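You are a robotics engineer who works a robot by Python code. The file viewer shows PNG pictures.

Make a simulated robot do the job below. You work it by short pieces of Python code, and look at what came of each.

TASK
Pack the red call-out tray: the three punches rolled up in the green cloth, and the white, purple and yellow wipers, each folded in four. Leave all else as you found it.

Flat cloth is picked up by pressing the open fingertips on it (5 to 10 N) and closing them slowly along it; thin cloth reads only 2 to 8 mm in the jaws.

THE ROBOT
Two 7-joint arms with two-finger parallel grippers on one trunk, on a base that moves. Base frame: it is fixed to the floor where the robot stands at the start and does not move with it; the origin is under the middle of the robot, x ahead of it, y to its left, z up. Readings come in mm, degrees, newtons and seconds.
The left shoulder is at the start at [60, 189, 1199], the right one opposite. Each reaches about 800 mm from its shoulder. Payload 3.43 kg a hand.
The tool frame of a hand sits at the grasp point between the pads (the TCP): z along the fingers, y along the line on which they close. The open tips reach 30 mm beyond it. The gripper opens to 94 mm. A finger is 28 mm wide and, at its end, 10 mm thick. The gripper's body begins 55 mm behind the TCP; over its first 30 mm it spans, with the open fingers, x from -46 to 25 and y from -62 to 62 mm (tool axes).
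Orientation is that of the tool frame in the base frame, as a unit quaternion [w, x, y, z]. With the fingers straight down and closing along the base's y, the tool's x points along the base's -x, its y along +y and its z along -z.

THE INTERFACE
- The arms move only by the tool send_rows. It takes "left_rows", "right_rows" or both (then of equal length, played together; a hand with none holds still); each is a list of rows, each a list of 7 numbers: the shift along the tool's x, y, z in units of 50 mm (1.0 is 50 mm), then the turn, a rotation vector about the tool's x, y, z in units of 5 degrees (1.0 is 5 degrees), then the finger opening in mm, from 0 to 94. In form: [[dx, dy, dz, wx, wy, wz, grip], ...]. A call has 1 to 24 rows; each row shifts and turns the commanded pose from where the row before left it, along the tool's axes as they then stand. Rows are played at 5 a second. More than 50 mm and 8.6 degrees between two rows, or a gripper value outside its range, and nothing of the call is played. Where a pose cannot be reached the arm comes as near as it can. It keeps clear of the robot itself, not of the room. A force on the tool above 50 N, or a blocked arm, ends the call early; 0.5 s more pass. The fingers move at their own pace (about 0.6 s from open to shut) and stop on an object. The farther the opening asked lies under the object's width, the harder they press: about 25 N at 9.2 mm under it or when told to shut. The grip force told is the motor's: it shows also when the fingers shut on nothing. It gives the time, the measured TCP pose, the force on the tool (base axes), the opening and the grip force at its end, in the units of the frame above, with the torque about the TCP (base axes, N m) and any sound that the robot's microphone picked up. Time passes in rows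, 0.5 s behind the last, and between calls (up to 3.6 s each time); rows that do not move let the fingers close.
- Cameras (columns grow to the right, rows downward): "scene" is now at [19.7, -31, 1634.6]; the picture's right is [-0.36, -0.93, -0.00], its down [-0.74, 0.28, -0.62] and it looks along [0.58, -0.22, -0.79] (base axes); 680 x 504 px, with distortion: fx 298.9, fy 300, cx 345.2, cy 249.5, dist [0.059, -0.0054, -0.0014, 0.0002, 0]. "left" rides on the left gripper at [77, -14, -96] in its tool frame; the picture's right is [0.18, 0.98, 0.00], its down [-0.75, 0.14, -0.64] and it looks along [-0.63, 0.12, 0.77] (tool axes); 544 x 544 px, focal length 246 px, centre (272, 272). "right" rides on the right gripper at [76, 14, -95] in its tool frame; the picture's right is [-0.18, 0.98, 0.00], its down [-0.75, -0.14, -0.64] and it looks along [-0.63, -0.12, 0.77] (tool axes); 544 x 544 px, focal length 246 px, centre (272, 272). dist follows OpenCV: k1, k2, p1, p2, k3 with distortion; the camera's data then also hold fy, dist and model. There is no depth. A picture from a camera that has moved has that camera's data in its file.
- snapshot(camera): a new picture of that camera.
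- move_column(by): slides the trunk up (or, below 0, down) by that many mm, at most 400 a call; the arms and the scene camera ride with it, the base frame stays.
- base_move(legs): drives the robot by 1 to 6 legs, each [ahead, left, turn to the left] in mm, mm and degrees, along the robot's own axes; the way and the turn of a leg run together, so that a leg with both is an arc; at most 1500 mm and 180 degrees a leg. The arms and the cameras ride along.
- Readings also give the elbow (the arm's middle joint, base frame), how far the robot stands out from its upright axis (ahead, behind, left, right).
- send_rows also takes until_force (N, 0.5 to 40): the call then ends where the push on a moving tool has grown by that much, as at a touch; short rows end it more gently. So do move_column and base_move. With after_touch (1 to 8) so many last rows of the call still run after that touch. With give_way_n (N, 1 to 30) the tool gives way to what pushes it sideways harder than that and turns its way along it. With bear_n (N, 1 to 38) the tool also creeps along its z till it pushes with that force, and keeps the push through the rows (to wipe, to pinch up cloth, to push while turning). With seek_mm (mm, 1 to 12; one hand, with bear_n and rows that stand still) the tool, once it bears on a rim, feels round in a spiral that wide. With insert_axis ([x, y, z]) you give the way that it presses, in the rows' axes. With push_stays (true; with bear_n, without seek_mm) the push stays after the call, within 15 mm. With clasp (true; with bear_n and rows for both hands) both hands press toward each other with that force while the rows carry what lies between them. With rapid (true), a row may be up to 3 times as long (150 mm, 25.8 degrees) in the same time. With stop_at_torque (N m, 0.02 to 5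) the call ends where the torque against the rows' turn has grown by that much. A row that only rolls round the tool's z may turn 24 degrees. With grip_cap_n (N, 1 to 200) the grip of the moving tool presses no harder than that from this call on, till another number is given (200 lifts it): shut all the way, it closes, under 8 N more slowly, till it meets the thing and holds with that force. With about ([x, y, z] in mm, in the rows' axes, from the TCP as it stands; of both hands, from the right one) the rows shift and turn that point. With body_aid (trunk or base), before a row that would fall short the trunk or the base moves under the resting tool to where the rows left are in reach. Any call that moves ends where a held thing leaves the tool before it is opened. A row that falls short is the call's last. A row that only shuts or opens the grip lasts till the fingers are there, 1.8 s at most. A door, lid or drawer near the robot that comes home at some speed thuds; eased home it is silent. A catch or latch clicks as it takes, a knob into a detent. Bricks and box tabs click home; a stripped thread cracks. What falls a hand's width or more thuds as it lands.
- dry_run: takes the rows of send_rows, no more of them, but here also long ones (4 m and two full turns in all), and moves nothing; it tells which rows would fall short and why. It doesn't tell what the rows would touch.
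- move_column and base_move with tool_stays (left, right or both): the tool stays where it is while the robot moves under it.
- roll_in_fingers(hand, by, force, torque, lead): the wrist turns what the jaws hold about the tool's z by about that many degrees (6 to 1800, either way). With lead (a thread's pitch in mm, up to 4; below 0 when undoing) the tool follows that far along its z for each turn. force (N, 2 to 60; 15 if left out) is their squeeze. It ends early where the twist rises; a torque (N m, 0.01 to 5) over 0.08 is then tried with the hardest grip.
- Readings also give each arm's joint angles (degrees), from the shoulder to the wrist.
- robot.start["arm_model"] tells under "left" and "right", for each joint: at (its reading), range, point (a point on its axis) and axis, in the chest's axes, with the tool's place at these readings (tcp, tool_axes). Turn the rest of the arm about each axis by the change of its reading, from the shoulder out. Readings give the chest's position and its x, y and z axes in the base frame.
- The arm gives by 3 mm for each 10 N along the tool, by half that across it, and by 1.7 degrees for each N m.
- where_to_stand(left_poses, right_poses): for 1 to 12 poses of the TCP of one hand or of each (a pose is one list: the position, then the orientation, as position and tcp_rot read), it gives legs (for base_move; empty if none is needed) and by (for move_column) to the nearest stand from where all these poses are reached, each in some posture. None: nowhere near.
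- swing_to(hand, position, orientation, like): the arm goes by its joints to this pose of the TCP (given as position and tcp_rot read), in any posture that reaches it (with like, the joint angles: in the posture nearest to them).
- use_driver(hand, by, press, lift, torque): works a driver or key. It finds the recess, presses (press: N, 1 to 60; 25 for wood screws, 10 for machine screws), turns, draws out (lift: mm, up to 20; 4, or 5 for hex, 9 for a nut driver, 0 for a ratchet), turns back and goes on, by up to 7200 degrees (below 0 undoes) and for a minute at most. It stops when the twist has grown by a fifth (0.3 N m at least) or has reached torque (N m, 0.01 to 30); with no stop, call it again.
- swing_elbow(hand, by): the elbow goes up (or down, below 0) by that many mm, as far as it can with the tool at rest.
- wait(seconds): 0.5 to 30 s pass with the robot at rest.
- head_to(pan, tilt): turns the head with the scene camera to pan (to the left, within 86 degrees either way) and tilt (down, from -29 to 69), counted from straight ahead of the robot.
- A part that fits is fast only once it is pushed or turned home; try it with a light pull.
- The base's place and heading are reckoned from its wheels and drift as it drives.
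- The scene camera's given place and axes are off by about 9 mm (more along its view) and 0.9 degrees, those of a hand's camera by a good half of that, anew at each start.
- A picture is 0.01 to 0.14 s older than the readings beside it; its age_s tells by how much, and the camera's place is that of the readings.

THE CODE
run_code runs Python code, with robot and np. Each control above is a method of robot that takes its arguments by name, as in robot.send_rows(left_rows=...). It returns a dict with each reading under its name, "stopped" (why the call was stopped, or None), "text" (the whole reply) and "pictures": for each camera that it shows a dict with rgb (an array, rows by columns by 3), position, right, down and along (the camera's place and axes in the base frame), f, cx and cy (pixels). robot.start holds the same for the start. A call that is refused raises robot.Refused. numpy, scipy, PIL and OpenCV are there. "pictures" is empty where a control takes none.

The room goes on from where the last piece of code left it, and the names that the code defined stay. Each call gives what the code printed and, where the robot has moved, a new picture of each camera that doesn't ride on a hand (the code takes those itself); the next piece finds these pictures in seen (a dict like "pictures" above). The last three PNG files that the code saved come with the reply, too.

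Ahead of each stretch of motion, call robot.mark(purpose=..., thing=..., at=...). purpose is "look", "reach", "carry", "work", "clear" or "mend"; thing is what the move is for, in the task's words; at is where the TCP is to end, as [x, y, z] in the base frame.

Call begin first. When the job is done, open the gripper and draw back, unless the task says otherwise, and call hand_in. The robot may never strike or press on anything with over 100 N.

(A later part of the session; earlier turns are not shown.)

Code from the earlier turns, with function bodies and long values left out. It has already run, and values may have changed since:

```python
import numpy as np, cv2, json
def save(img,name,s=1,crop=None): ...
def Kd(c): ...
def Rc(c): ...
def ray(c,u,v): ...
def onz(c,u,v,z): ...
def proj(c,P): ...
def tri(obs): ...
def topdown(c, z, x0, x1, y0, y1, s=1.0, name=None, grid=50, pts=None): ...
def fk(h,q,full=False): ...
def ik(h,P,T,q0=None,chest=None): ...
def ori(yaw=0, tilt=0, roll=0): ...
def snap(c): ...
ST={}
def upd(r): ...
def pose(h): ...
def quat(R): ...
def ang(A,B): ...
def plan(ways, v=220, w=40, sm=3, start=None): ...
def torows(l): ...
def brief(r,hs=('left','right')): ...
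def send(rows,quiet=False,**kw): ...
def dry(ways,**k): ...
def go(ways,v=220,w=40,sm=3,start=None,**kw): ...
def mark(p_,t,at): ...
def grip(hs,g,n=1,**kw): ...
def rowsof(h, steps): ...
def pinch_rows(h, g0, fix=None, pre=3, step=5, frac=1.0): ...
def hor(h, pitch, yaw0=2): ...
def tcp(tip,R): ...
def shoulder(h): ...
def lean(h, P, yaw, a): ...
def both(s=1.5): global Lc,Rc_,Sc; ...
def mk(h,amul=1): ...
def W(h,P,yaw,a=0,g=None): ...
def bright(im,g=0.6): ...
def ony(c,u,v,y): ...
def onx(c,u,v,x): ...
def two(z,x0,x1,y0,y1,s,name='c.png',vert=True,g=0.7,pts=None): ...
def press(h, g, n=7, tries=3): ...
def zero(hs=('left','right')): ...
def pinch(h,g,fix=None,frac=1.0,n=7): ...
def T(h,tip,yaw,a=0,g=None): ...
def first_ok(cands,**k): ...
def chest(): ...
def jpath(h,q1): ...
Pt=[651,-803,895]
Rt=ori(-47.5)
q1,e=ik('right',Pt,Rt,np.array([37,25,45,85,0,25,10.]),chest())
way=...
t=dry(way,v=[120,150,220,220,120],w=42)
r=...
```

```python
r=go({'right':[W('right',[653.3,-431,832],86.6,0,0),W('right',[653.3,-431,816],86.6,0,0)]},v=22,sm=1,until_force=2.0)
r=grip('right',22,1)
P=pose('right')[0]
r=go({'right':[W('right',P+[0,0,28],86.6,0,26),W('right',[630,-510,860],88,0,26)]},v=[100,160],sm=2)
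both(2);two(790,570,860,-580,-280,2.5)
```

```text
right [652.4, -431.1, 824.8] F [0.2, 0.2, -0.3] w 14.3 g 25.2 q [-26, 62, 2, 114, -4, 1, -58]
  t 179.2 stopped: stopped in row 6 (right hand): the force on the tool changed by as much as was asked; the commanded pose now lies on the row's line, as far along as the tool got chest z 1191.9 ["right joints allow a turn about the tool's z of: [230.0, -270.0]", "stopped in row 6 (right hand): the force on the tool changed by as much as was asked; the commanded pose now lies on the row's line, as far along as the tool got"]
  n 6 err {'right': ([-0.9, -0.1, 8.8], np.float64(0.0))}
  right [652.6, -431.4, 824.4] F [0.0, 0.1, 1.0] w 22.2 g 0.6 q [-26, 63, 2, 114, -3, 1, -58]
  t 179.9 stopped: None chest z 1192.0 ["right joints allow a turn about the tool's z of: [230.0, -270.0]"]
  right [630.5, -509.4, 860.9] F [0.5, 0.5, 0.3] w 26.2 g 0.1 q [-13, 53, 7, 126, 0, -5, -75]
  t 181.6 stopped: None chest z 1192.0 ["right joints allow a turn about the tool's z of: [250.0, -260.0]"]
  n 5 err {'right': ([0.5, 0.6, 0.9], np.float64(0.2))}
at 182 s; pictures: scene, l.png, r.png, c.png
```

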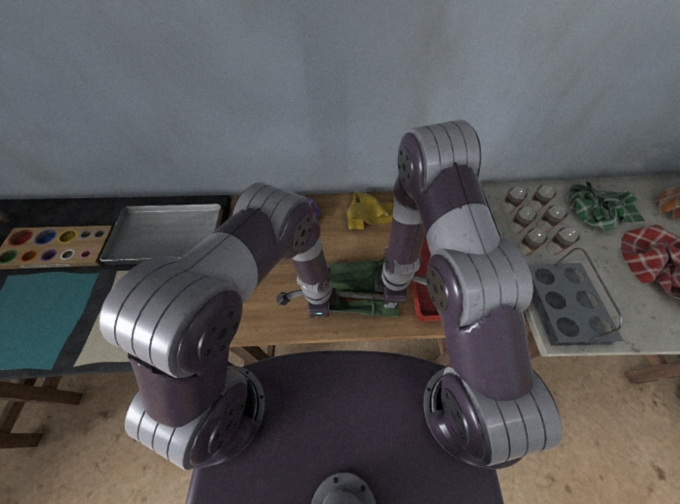

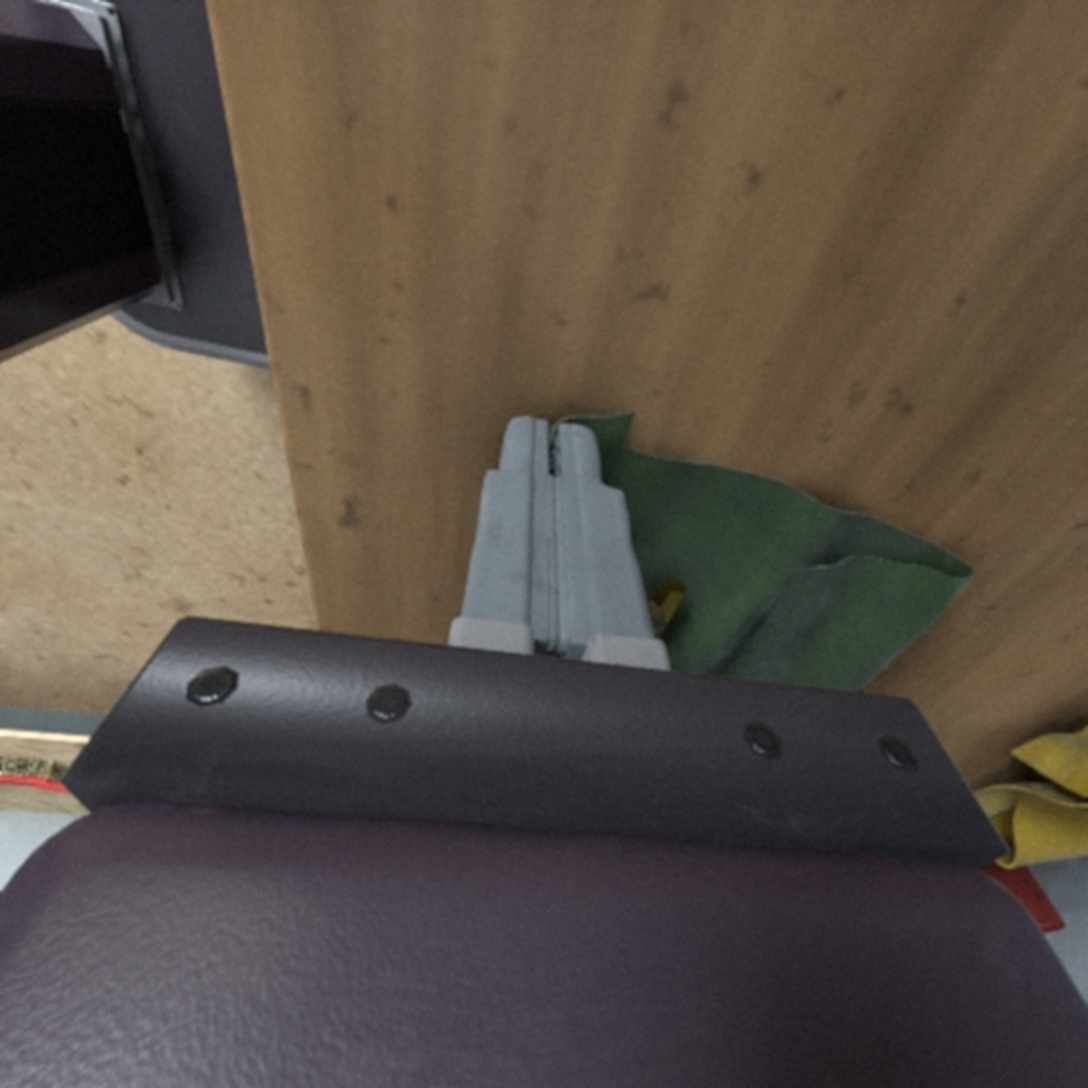

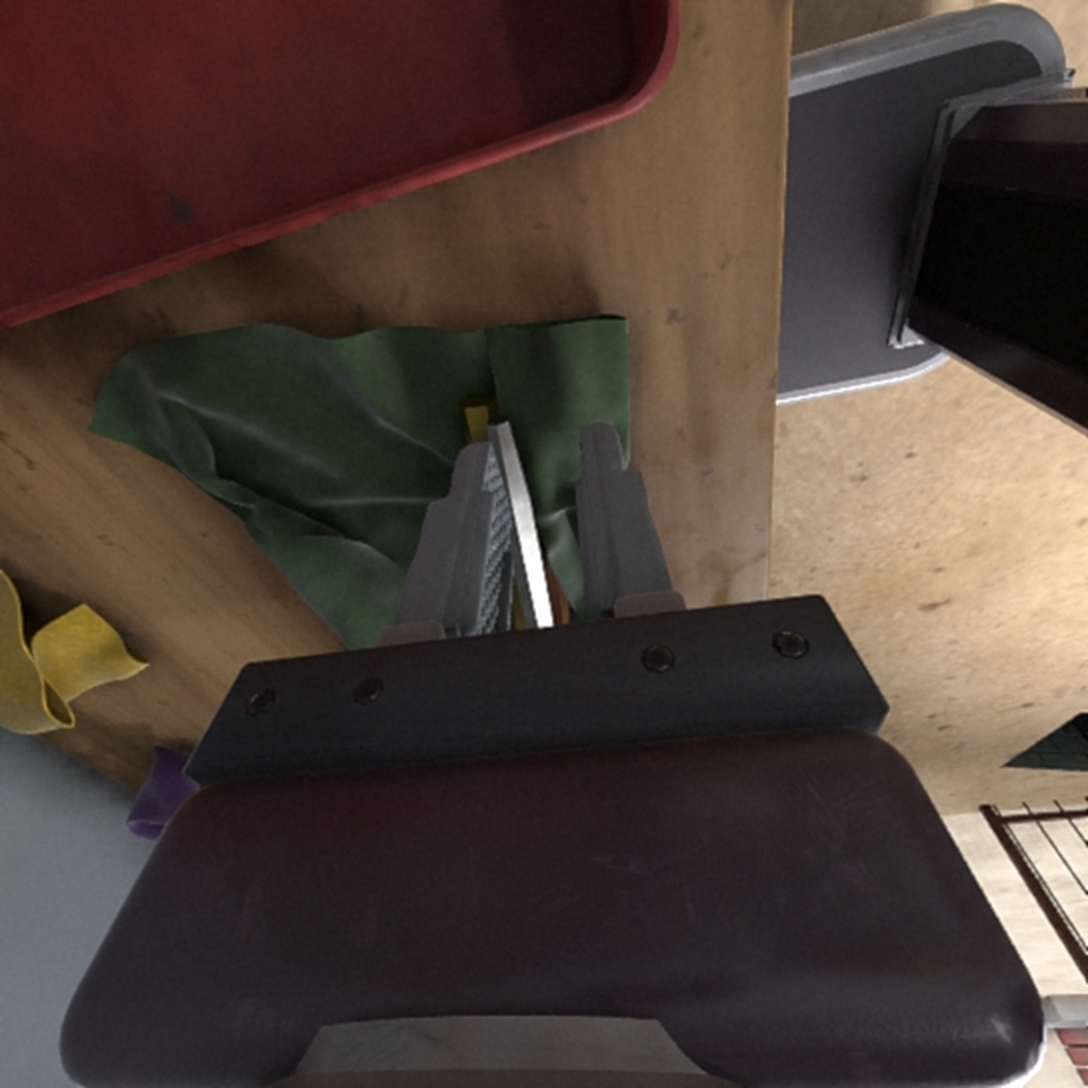

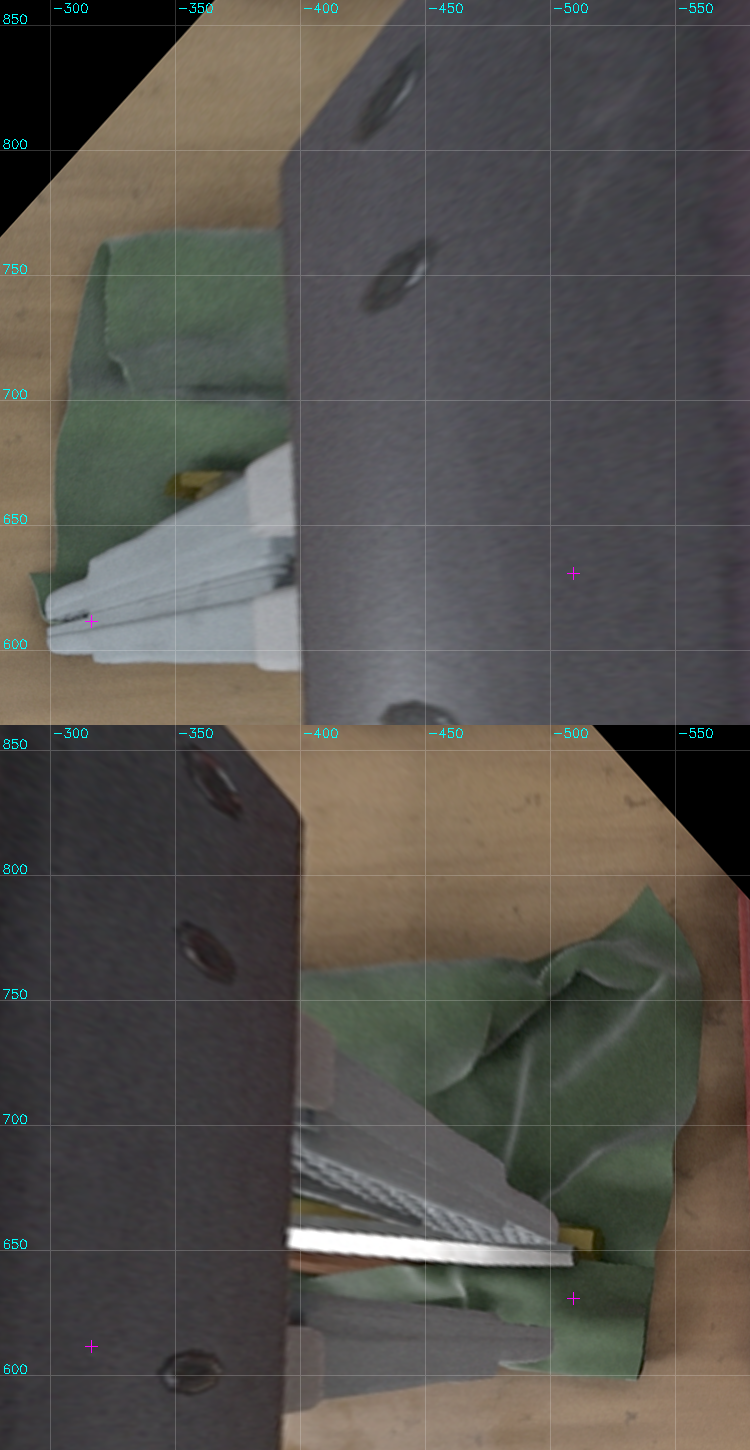

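```python
def pinch_rows(h,g0,fix=None,pre=3,step=5,frac=1.0):
    st=[((0,0,0),g0)]*pre;g=g0
    gs=list(np.arange(g0-step,11.9,-step))+[0,0]
    for i,x in enumerate(gs):
        eff=x if x>0 else ((g+3)/2 if i==len(gs)-2 else 3)
        d=np.zeros(3) if fix is None else np.array(fix,float)*frac*(g-eff)/2
        st.append((d,x));g=eff
    st.append(((0,0,0),0))
    return rowsof(h,st)
mark('mend','inner flap of the green cloth',[620,-527,813])
r=go({'right':[W('right',[621,-527,835],87,0,24),W('right',[621,-527,816],87,0,24)]},v=[120,70],sm=2)
zero(['right'])
print(pinch('right',24,[1,0,0],0.3,n=4))
both(2)
```

```text
right [620.5, -527.6, 815.7] F [0.6, 0.4, 0.0] w 23.1 g 0.1 q [-10, 60, 10, 122, -1, -12, -77]
  t 182.7 stopped: None chest z 1192.0 ["right joints allow a turn about the tool's z of: [250.0, -90.0]"]
  n 4 err {'right': ([-0.5, -0.6, -0.3], np.float64(0.4))}
  right [620.9, -527.2, 812.1] F [0.7, 0.6, 2.7] w 23.1 g 0.0 q [-10, 60, 10, 121, 0, -12, -77]
  t 185.4 stopped: None chest z 1191.9 ["right joints allow a turn about the tool's z of: [250.0, -90.0]"]
  right [622.8, -527.7, 812.0] F [-0.5, 0.5, 3.2] w 1.8 g 24.8 q [-10, 60, 10, 121, 0, -12, -77]
  t 192.0 stopped: None chest z 1192.0 ["right joints allow a turn about the tool's z of: [250.0, -90.0]"]
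1.8
at 192 s; pictures: scene, l.png, r.png
```

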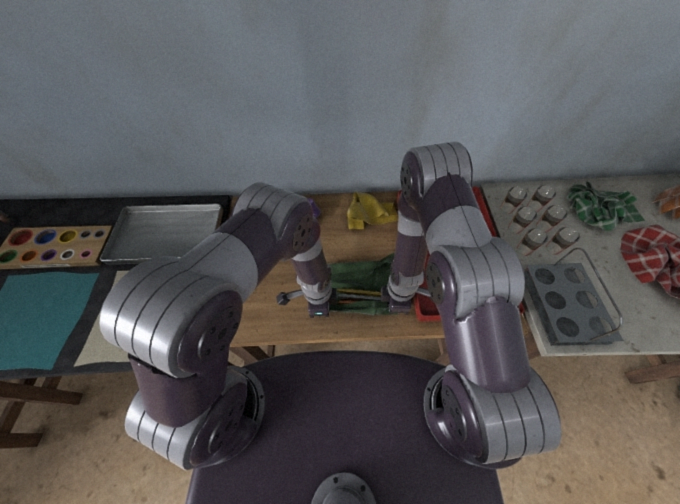

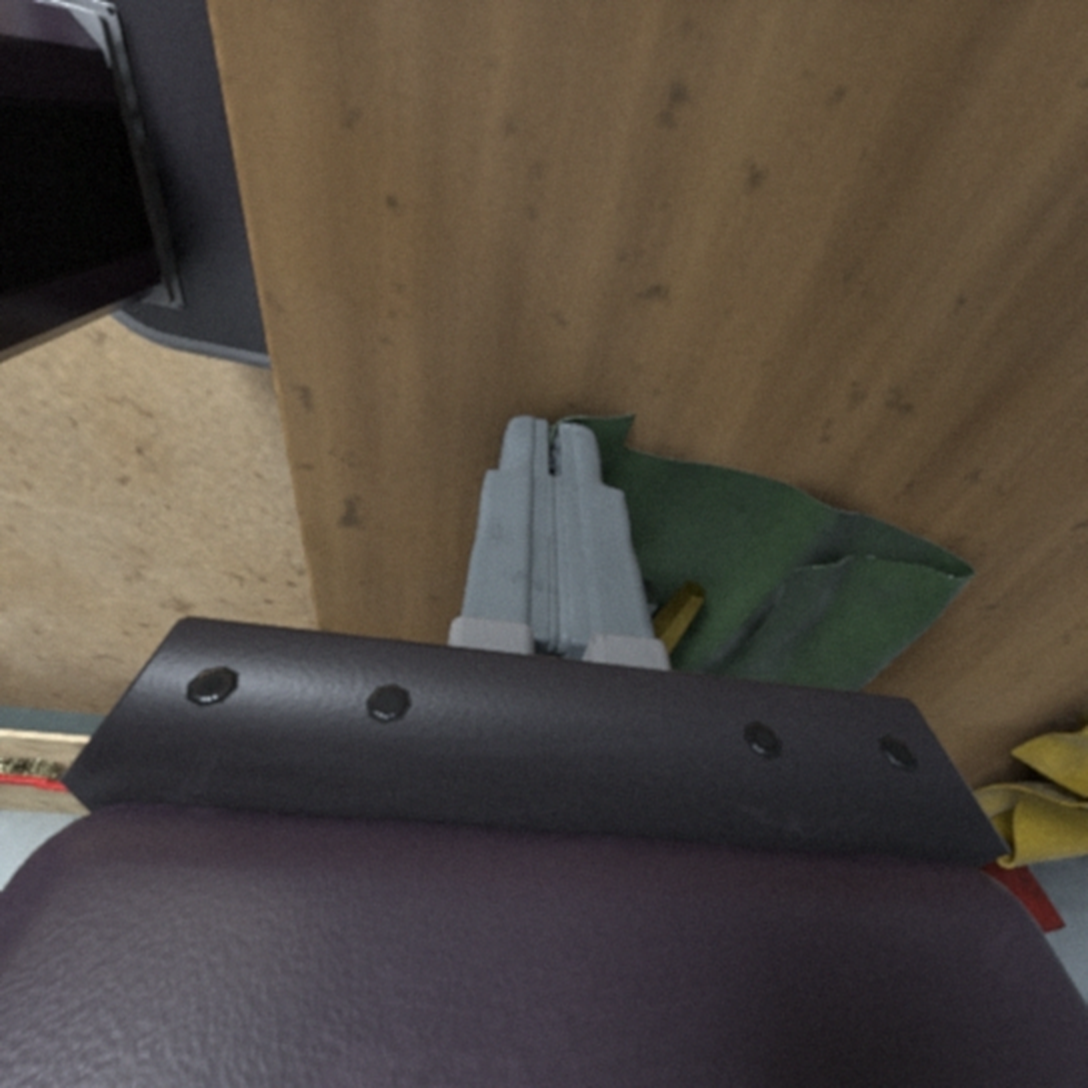

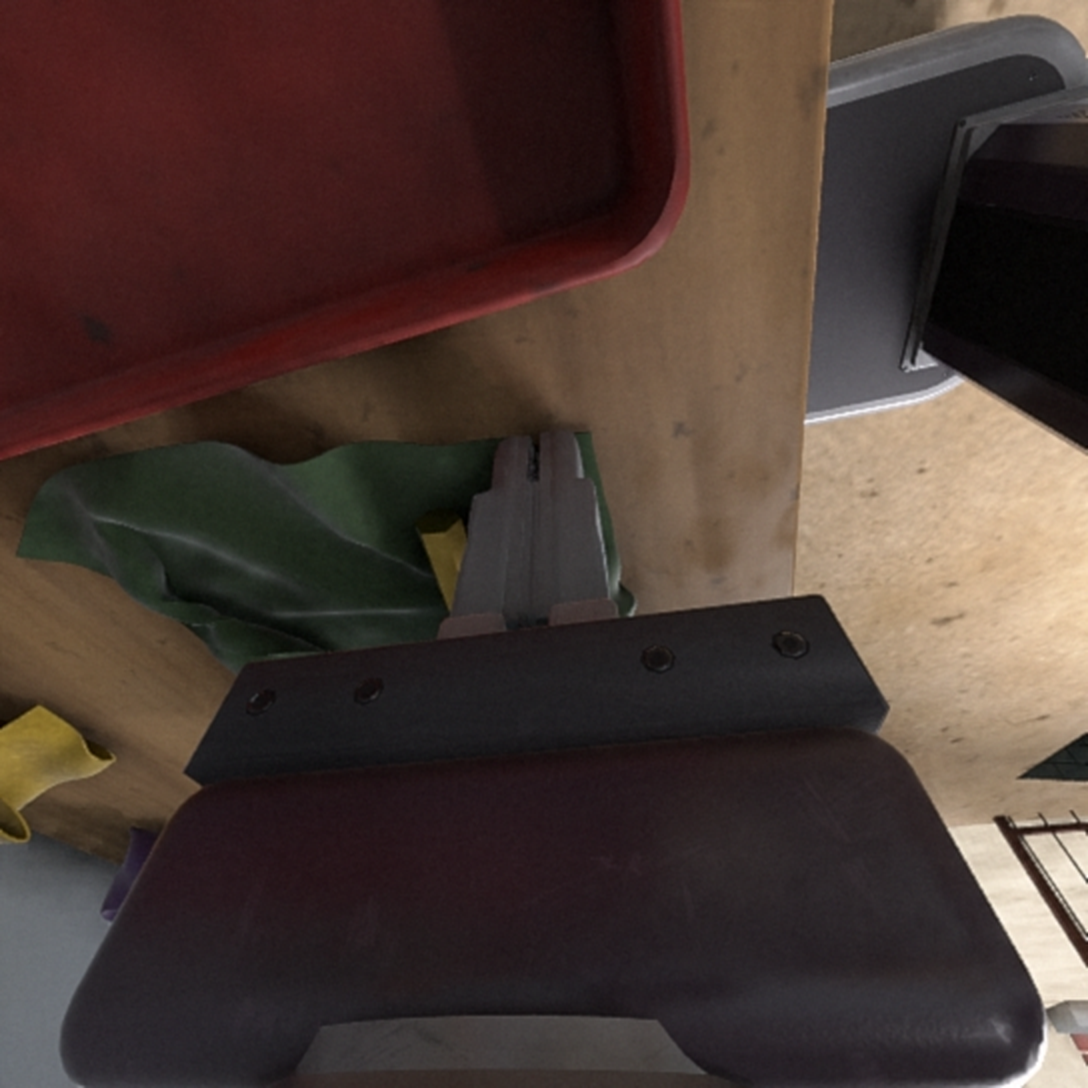

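```python
way={'left':[T('left',[611,-318,803],-88,0,0),T('left',[626,-317,820],-88,0),T('left',[652,-316,819],-88,0),T('left',[676,-316,802],-88,0)],
     'right':[T('right',[614,-527,801],87,0,0),T('right',[624,-527,821],87,0),T('right',[650,-527,821],87,0),T('right',[672,-526,804],87,0)]}
t=dry(way,v=70)
if 'short' not in t:
    mark('work','green cloth: first turn over the punches',way['right'][-1][0])
    r=go(way,v=70);both(2)
    save(bright(Sc['rgb']),'s.png',5,(270,200,450,340))
```

```text
10 rows: every row is in reach
  left [675.4, -316.2, 831.8] F [-0.3, -0.1, -0.4] w 1.8 g 25.2 q [-20, 33, 57, 75, -1, 14, -67]
  right [672.9, -526.1, 832.5] F [0.1, 0.0, 0.1] w 1.8 g 25.2 q [-9, 59, 6, 115, -1, 0, -78]
  t 194.3 stopped: None chest z 1192.0 ["left joints allow a turn about the tool's z of: [100.0, -240.0]", "right joints allow a turn about the tool's z of: [360.0, -250.0]"]
  n 10 err {'left': ([-0.6, -0.2, -0.2], np.float64(0.2)), 'right': ([0.9, -0.1, -1.5], np.float64(0.2))}
at 196 s; pictures: scene, l.png, r.png, s.png
```

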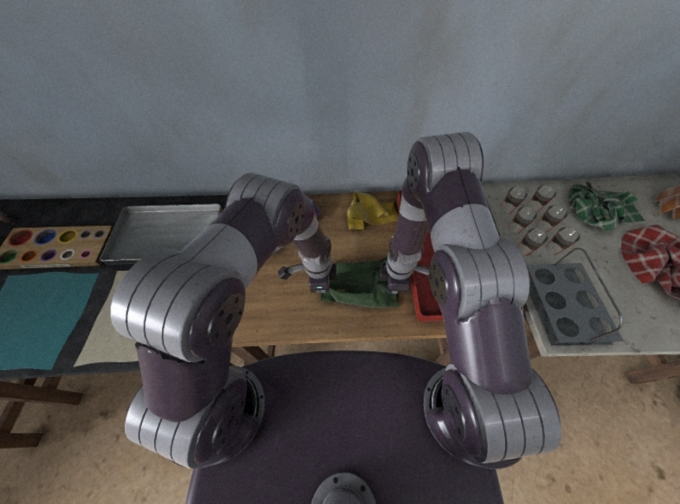

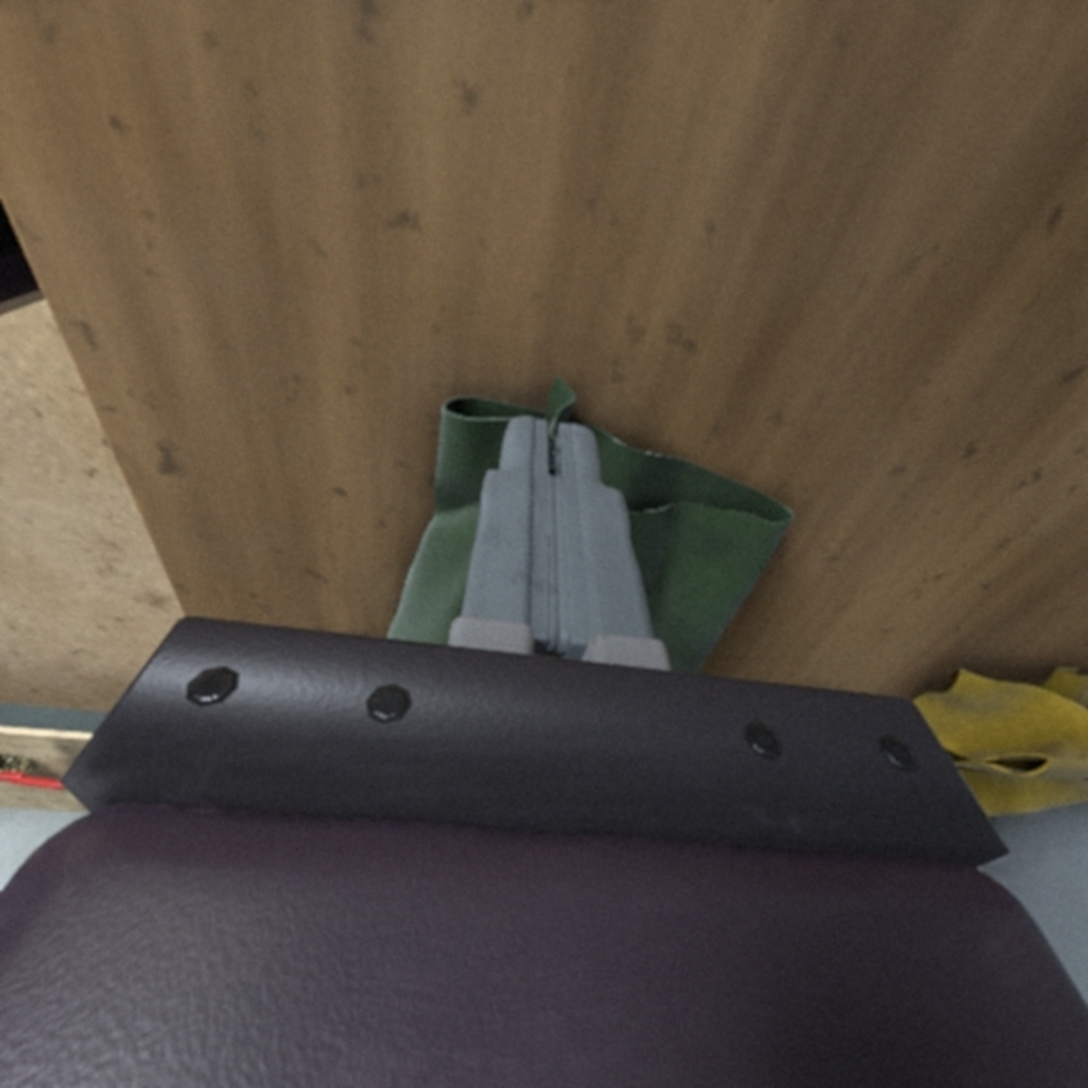

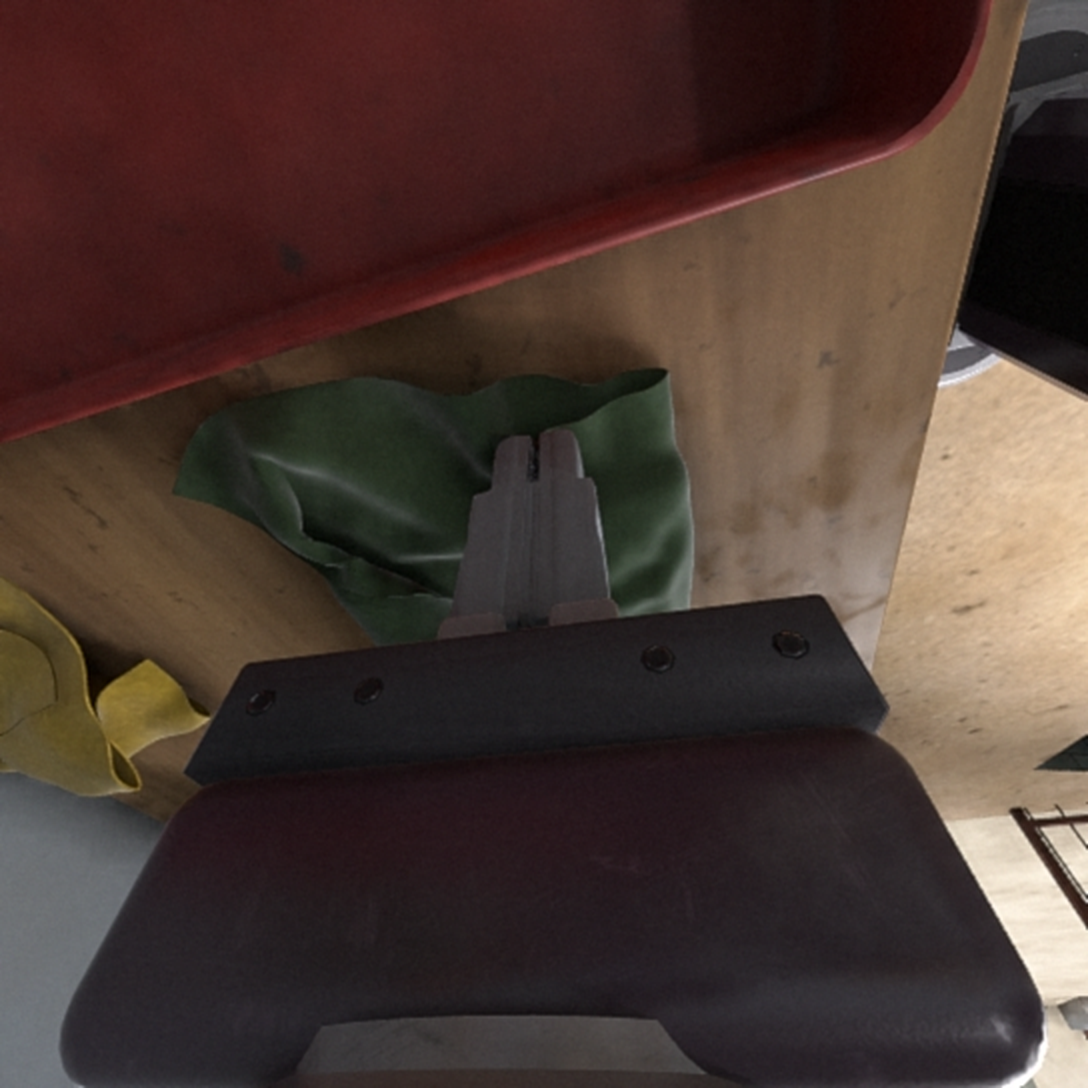

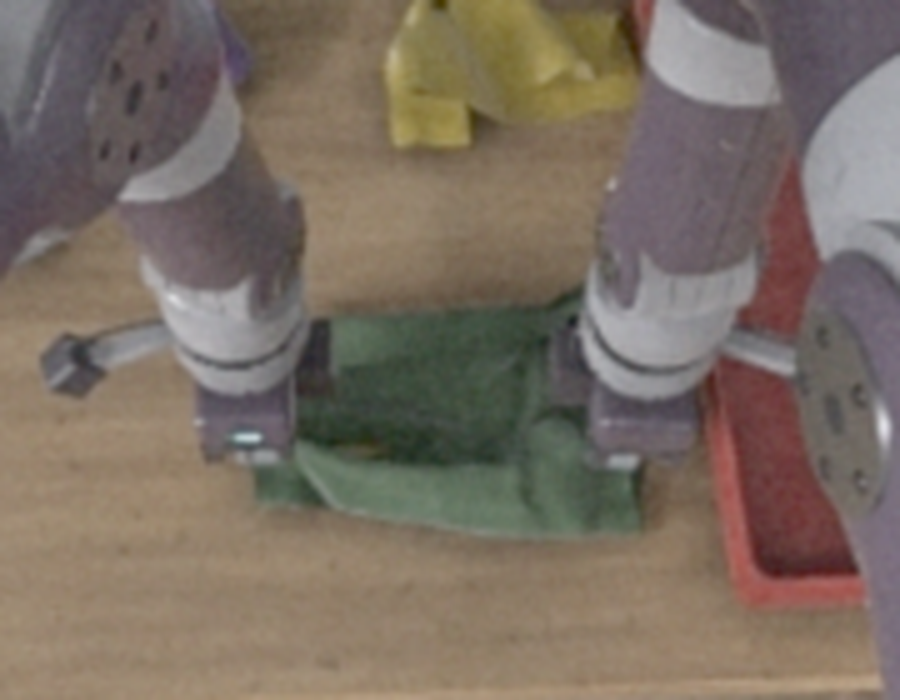

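```python
way={'left':[T('left',[676,-311,818],-88,0,0),T('left',[688,-308,812],-88,0)],
     'right':[T('right',[675,-533,822],87,0,0),T('right',[692,-535,814],87,0)]}
r=go(way,v=50,sm=2);both(2)
save(bright(Sc['rgb']),'s.png',5,(270,200,450,340))
```

```text
left [689.3, -308.0, 842.5] F [-0.5, -1.5, -0.6] w 1.8 g 24.9 q [-18, 32, 56, 75, 0, 17, -70]
  right [692.6, -534.2, 844.4] F [0.6, 1.4, -0.3] w 1.8 g 25.4 q [-7, 58, 5, 113, 0, 4, -80]
  t 197.5 stopped: None chest z 1191.9 ["left joints allow a turn about the tool's z of: [100.0, -240.0]", "right joints allow a turn about the tool's z of: [260.0, -100.0]"]
  n 5 err {'left': ([1.3, 0.0, 0.5], np.float64(0.1)), 'right': ([0.6, 0.8, 0.4], np.float64(0.2))}
at 198 s; pictures: scene, l.png, r.png, s.png
```

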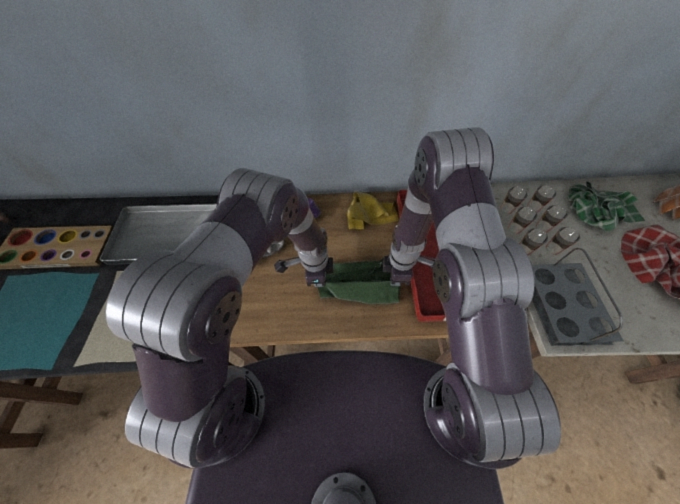

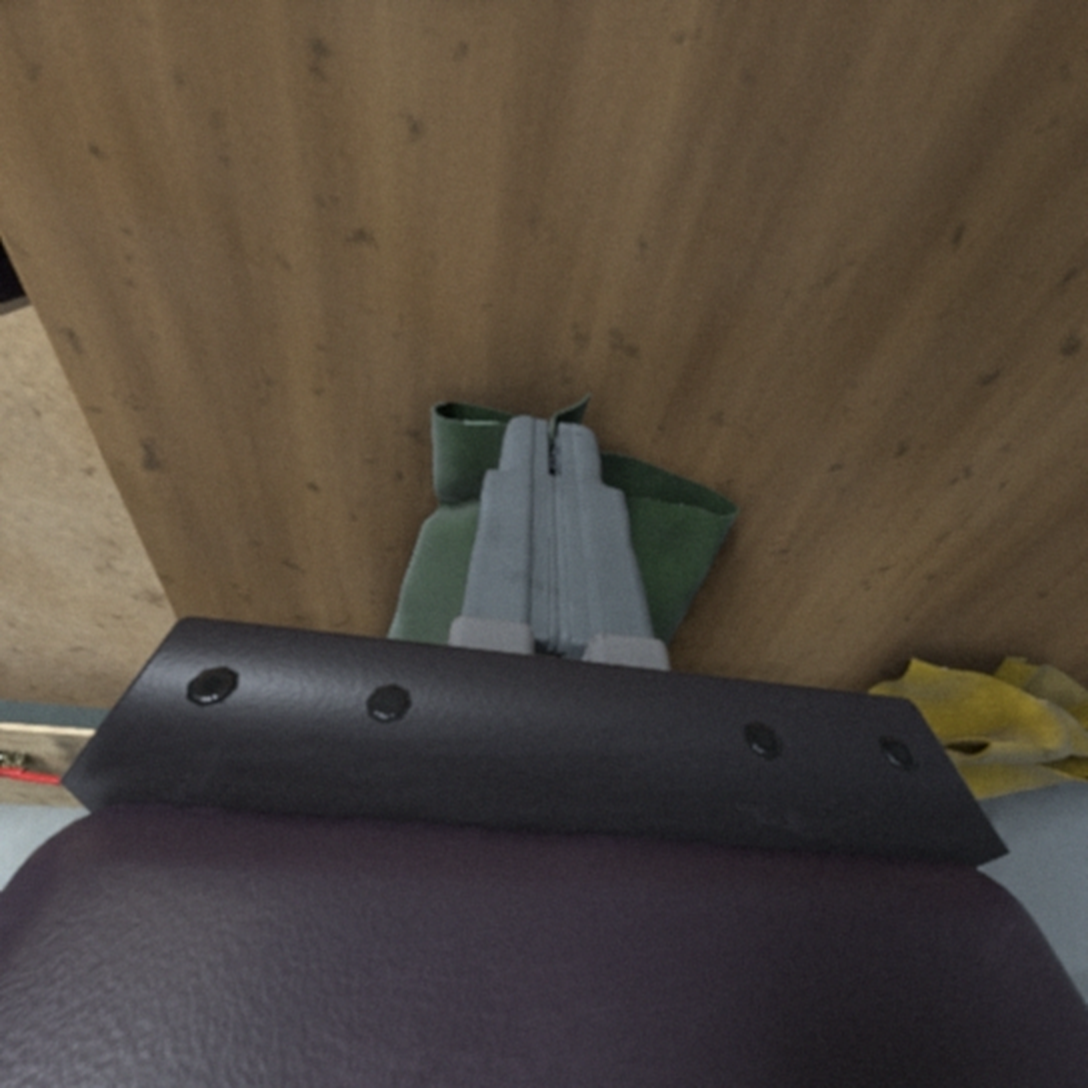

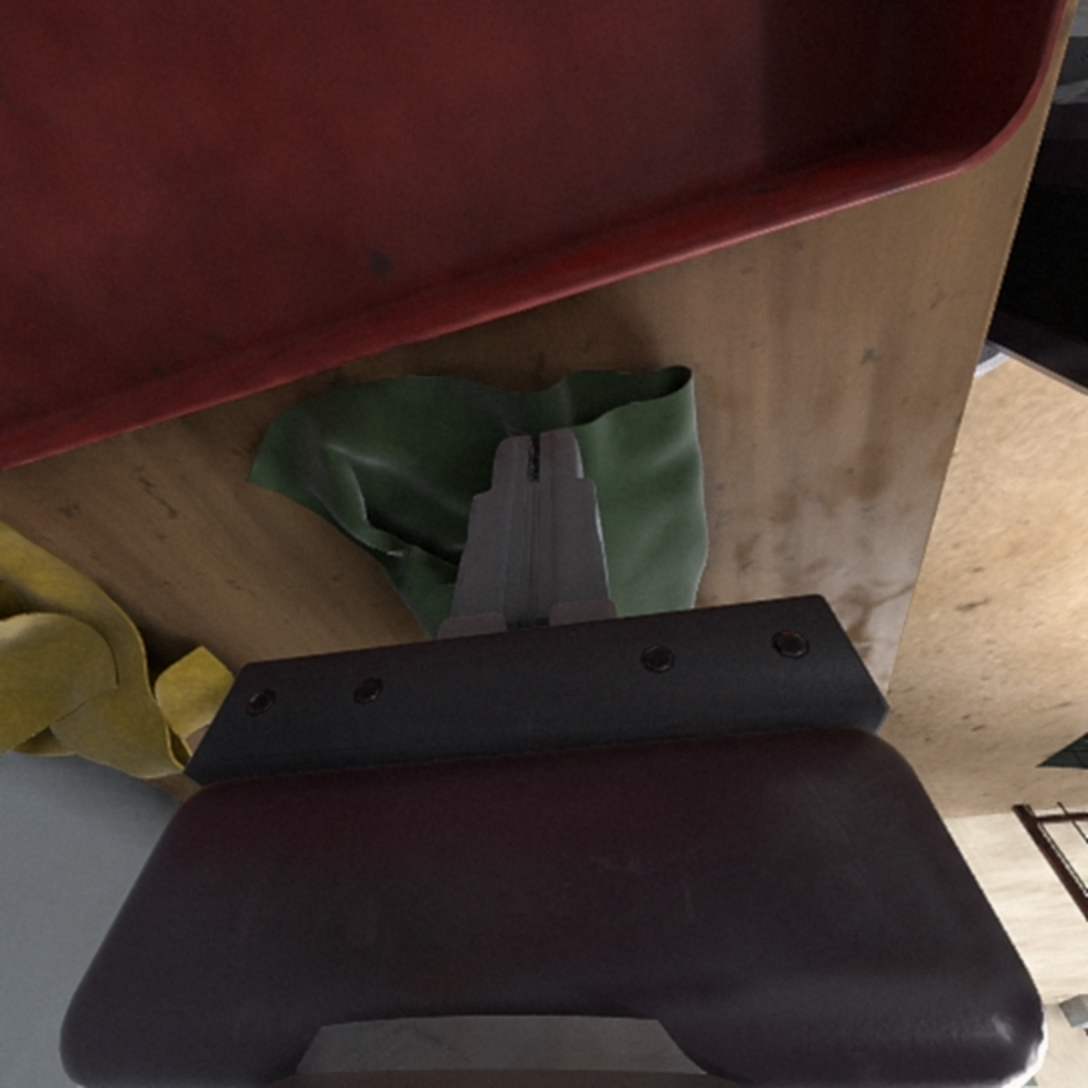

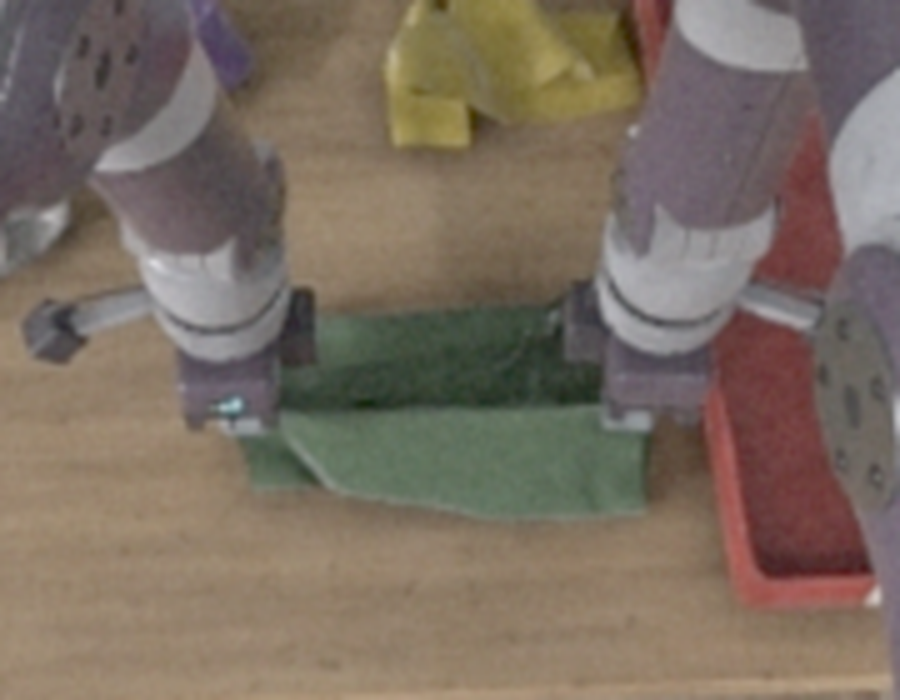

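```python
way={'left':[T('left',[692,-311,795],-88,0,0)],'right':[T('right',[702,-532,794],87,0,0)]}
r=go(way,v=50,sm=2)
mark('reach','far edge of the green cloth',[730,-345,812])
way={'left':[T('left',[698,-311,795],-88,0,18),T('left',[702,-311,830],-88,0,26),T('left',[738,-325,835],-88,0,26)],
     'right':[T('right',[708,-532,794],87,0,18),T('right',[712,-532,830],87,0,26),T('right',[770,-525,835],88,0,26)]}
r=go(way,v=[30,120,140],sm=1);both(2)
two(783,600,860,-580,-280,3)
```

```text
left [691.3, -311.2, 824.3] F [0.0, 0.5, -0.2] w 1.8 g 24.9 q [-18, 36, 56, 72, 0, 16, -70]
  right [701.5, -532.1, 823.6] F [0.2, 0.4, 0.6] w 1.8 g 25.0 q [-7, 62, 5, 108, 0, 4, -81]
  t 198.8 stopped: None chest z 1191.9 ["left joints allow a turn about the tool's z of: [100.0, -240.0]", "right joints allow a turn about the tool's z of: [260.0, -100.0]"]
  n 4 err {'left': ([-0.7, -0.2, -0.7], np.float64(0.4)), 'right': ([-0.5, -0.1, -0.4], np.float64(0.3))}
  left [738.0, -325.1, 865.7] F [-0.4, 0.2, -0.2] w 25.7 g 0.1 q [-18, 37, 48, 68, 0, 27, -69]
  right [770.7, -524.8, 864.9] F [0.4, 0.0, -0.3] w 25.7 g 0.0 q [-7, 62, -1, 98, -1, 21, -80]
  t 200.4 stopped: None chest z 1191.9 ["left joints allow a turn about the tool's z of: [100.0, -240.0]", "right joints allow a turn about the tool's z of: [250.0, -90.0]"]
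  n 5 err {'left': ([0.0, -0.1, 0.7], np.float64(0.3)), 'right': ([0.7, 0.2, -0.1], np.float64(0.5))}
at 200 s; pictures: scene, l.png, r.png, c.png
```

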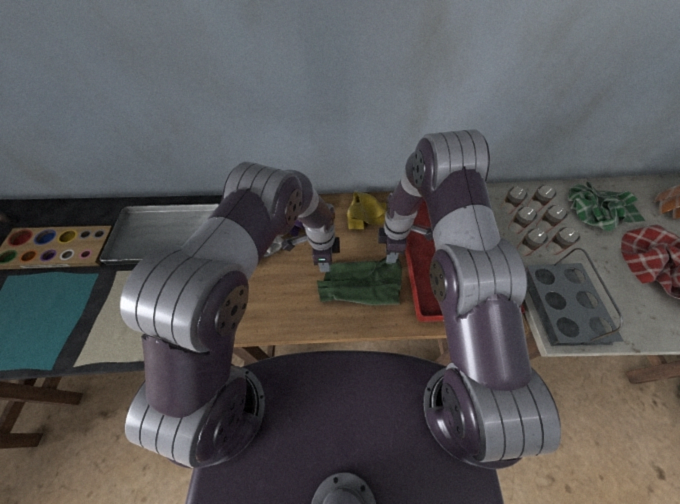

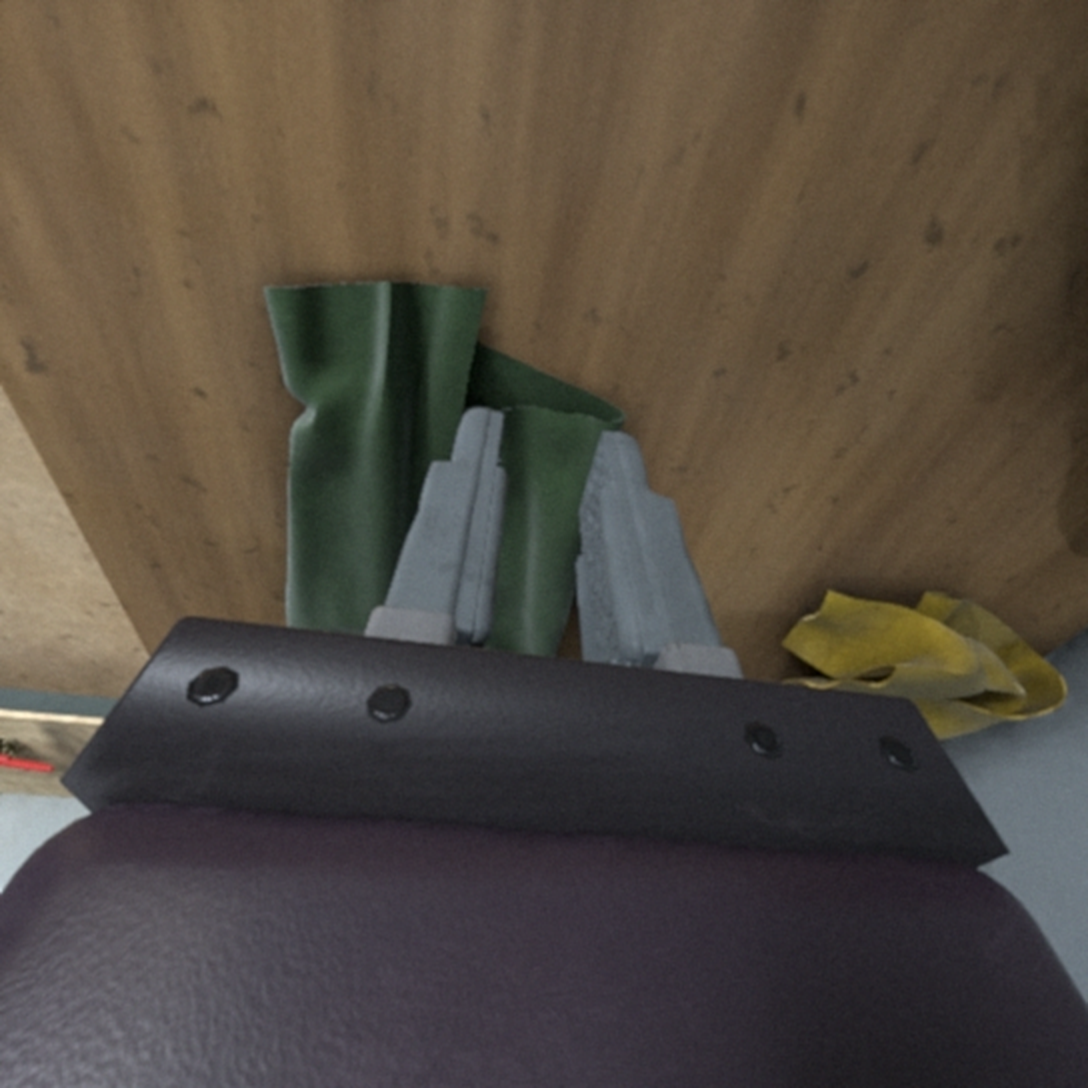

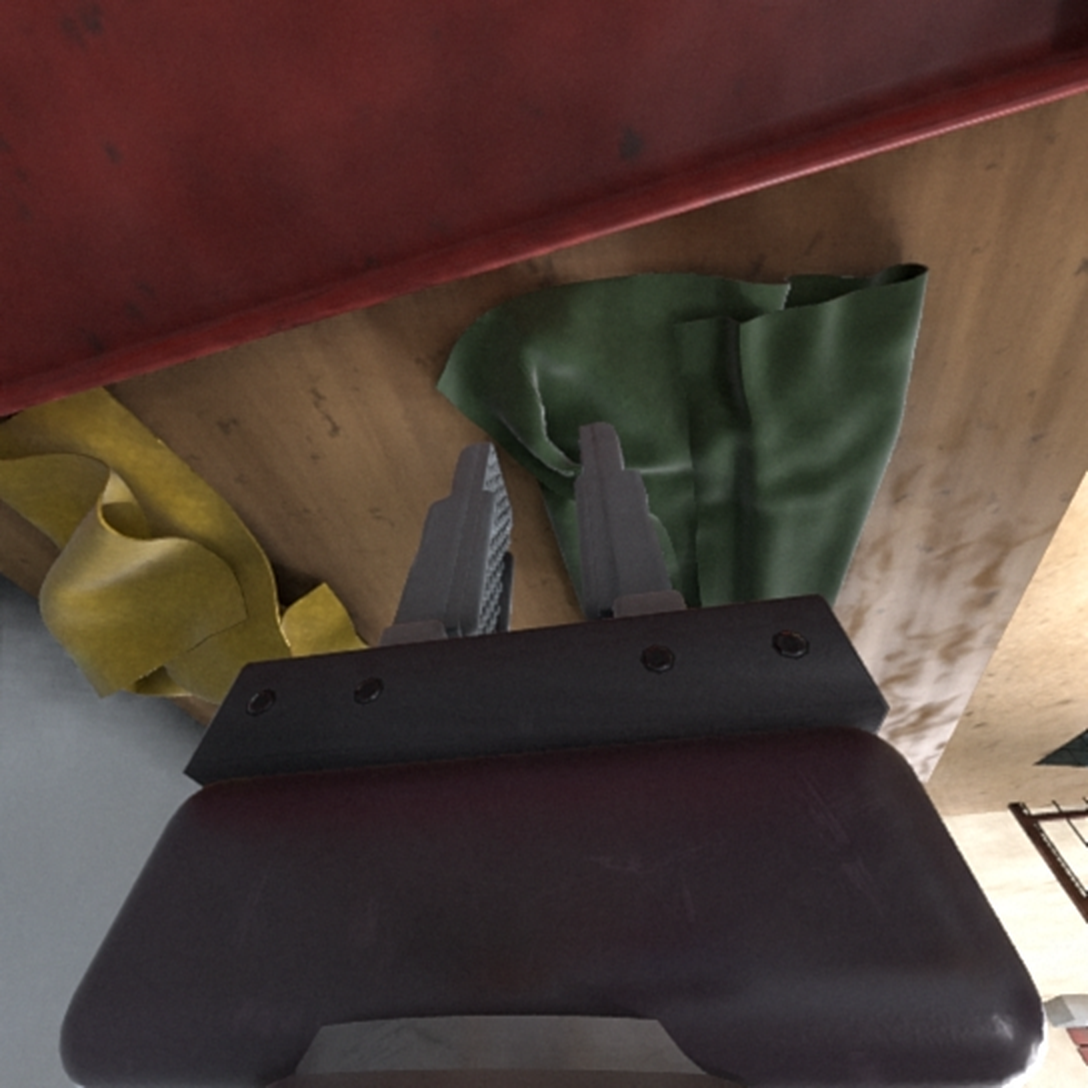

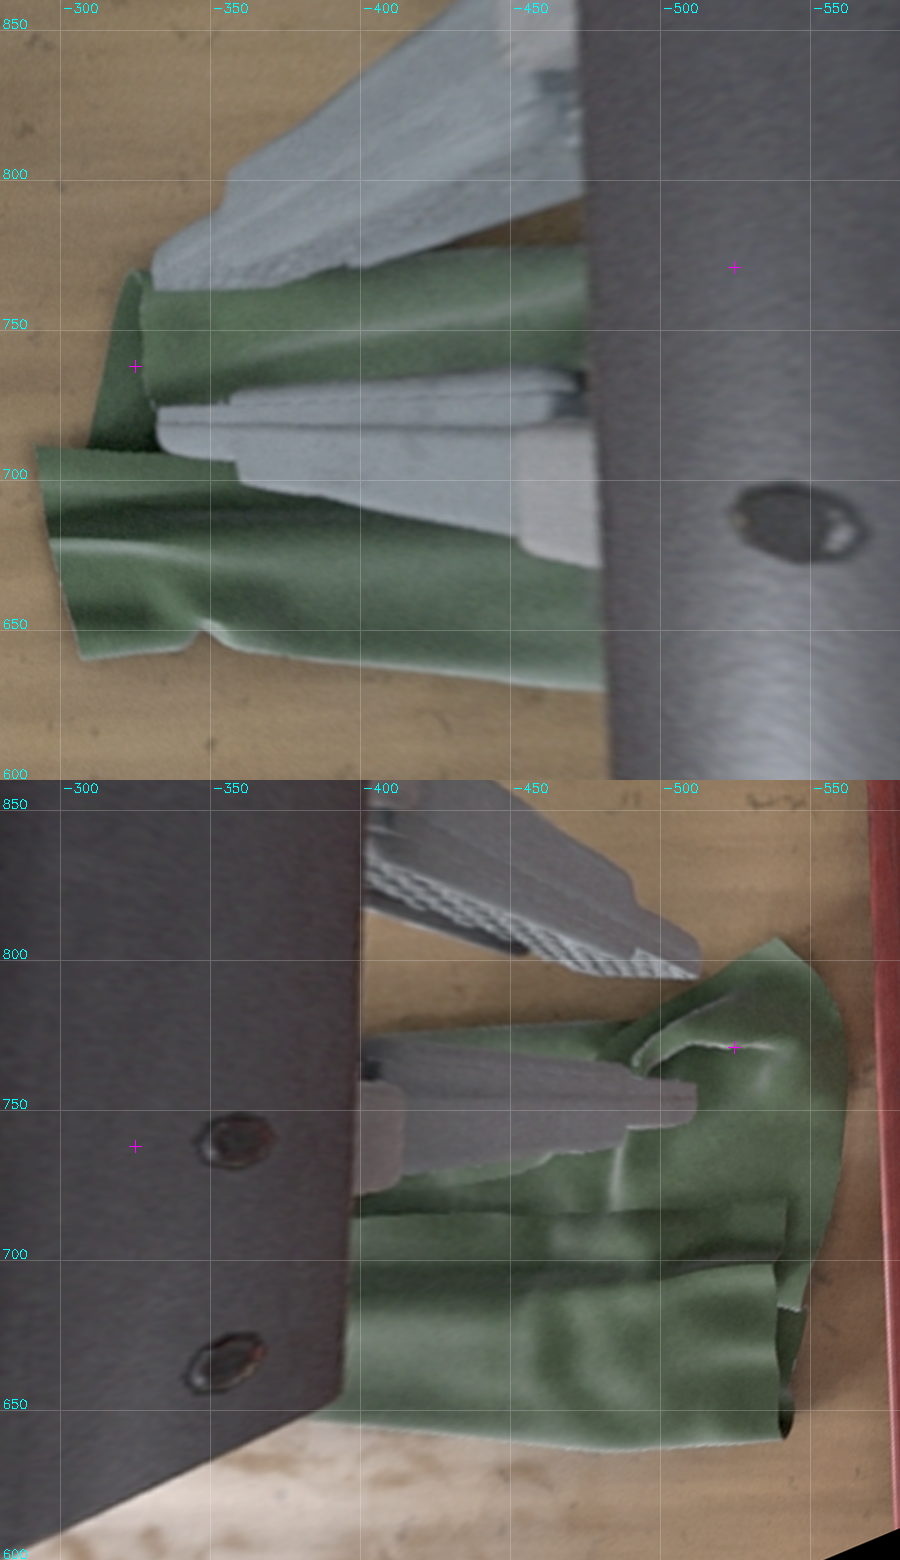

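```python
r=go({'left':[W('left',[737,-344,835],-88,0,24),W('left',[737,-344,812],-88,0,24)],'right':[W('right',[788,-540,835],92,0,26),W('right',[788,-540,814],92,0,26)]},v=[120,80],sm=2)
zero()
mark('work','far edge of the green cloth',[782,-540,811])
print(pinch('right',26,[-1,0,0],0.5,n=6))
print(pinch('left',24,[1,0,0],0.6,n=4))
both(2)
```

```text
left [736.9, -344.2, 811.6] F [0.1, 0.2, -0.4] w 22.9 g 0.0 q [-20, 47, 48, 61, 0, 24, -67]
  right [787.8, -540.1, 814.0] F [0.6, 0.3, 0.5] w 25.7 g 0.0 q [-5, 72, -1, 88, 1, 20, -88]
  t 201.8 stopped: None chest z 1191.9 ["left joints allow a turn about the tool's z of: [100.0, -240.0]", "right joints allow a turn about the tool's z of: [260.0, -80.0]"]
  n 5 err {'left': ([-0.1, -0.2, -0.4], np.float64(0.3)), 'right': ([-0.2, -0.1, 0.0], np.float64(0.6))}
  right [787.8, -539.9, 811.6] F [0.4, -1.1, 5.8] w 25.7 g 0.0 q [-5, 72, -1, 88, 1, 20, -88]
  t 202.5 stopped: None chest z 1192.0 ["right joints allow a turn about the tool's z of: [260.0, -80.0]"]
  right [784.2, -540.2, 811.5] F [2.2, 0.1, 8.2] w 7.3 g 3.7 q [-5, 72, 0, 89, 1, 19, -88]
  t 203.7 stopped: None chest z 1191.9 ["right joints allow a turn about the tool's z of: [260.0, -80.0]"]
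7.3
  left [737.4, -344.0, 808.7] F [-0.5, -0.6, 3.5] w 22.9 g 0.1 q [-20, 48, 47, 61, 0, 23, -68]
  t 204.6 stopped: None chest z 1192.0 ["left joints allow a turn about the tool's z of: [100.0, -240.0]"]
  left [742.6, -344.1, 808.5] F [-1.0, 1.0, 4.9] w 1.8 g 24.9 q [-20, 49, 46, 60, 1, 25, -68]
  t 205.8 stopped: None chest z 1191.9 ["left joints allow a turn about the tool's z of: [100.0, -240.0]"]
1.8
at 206 s; pictures: scene, l.png, r.png
```

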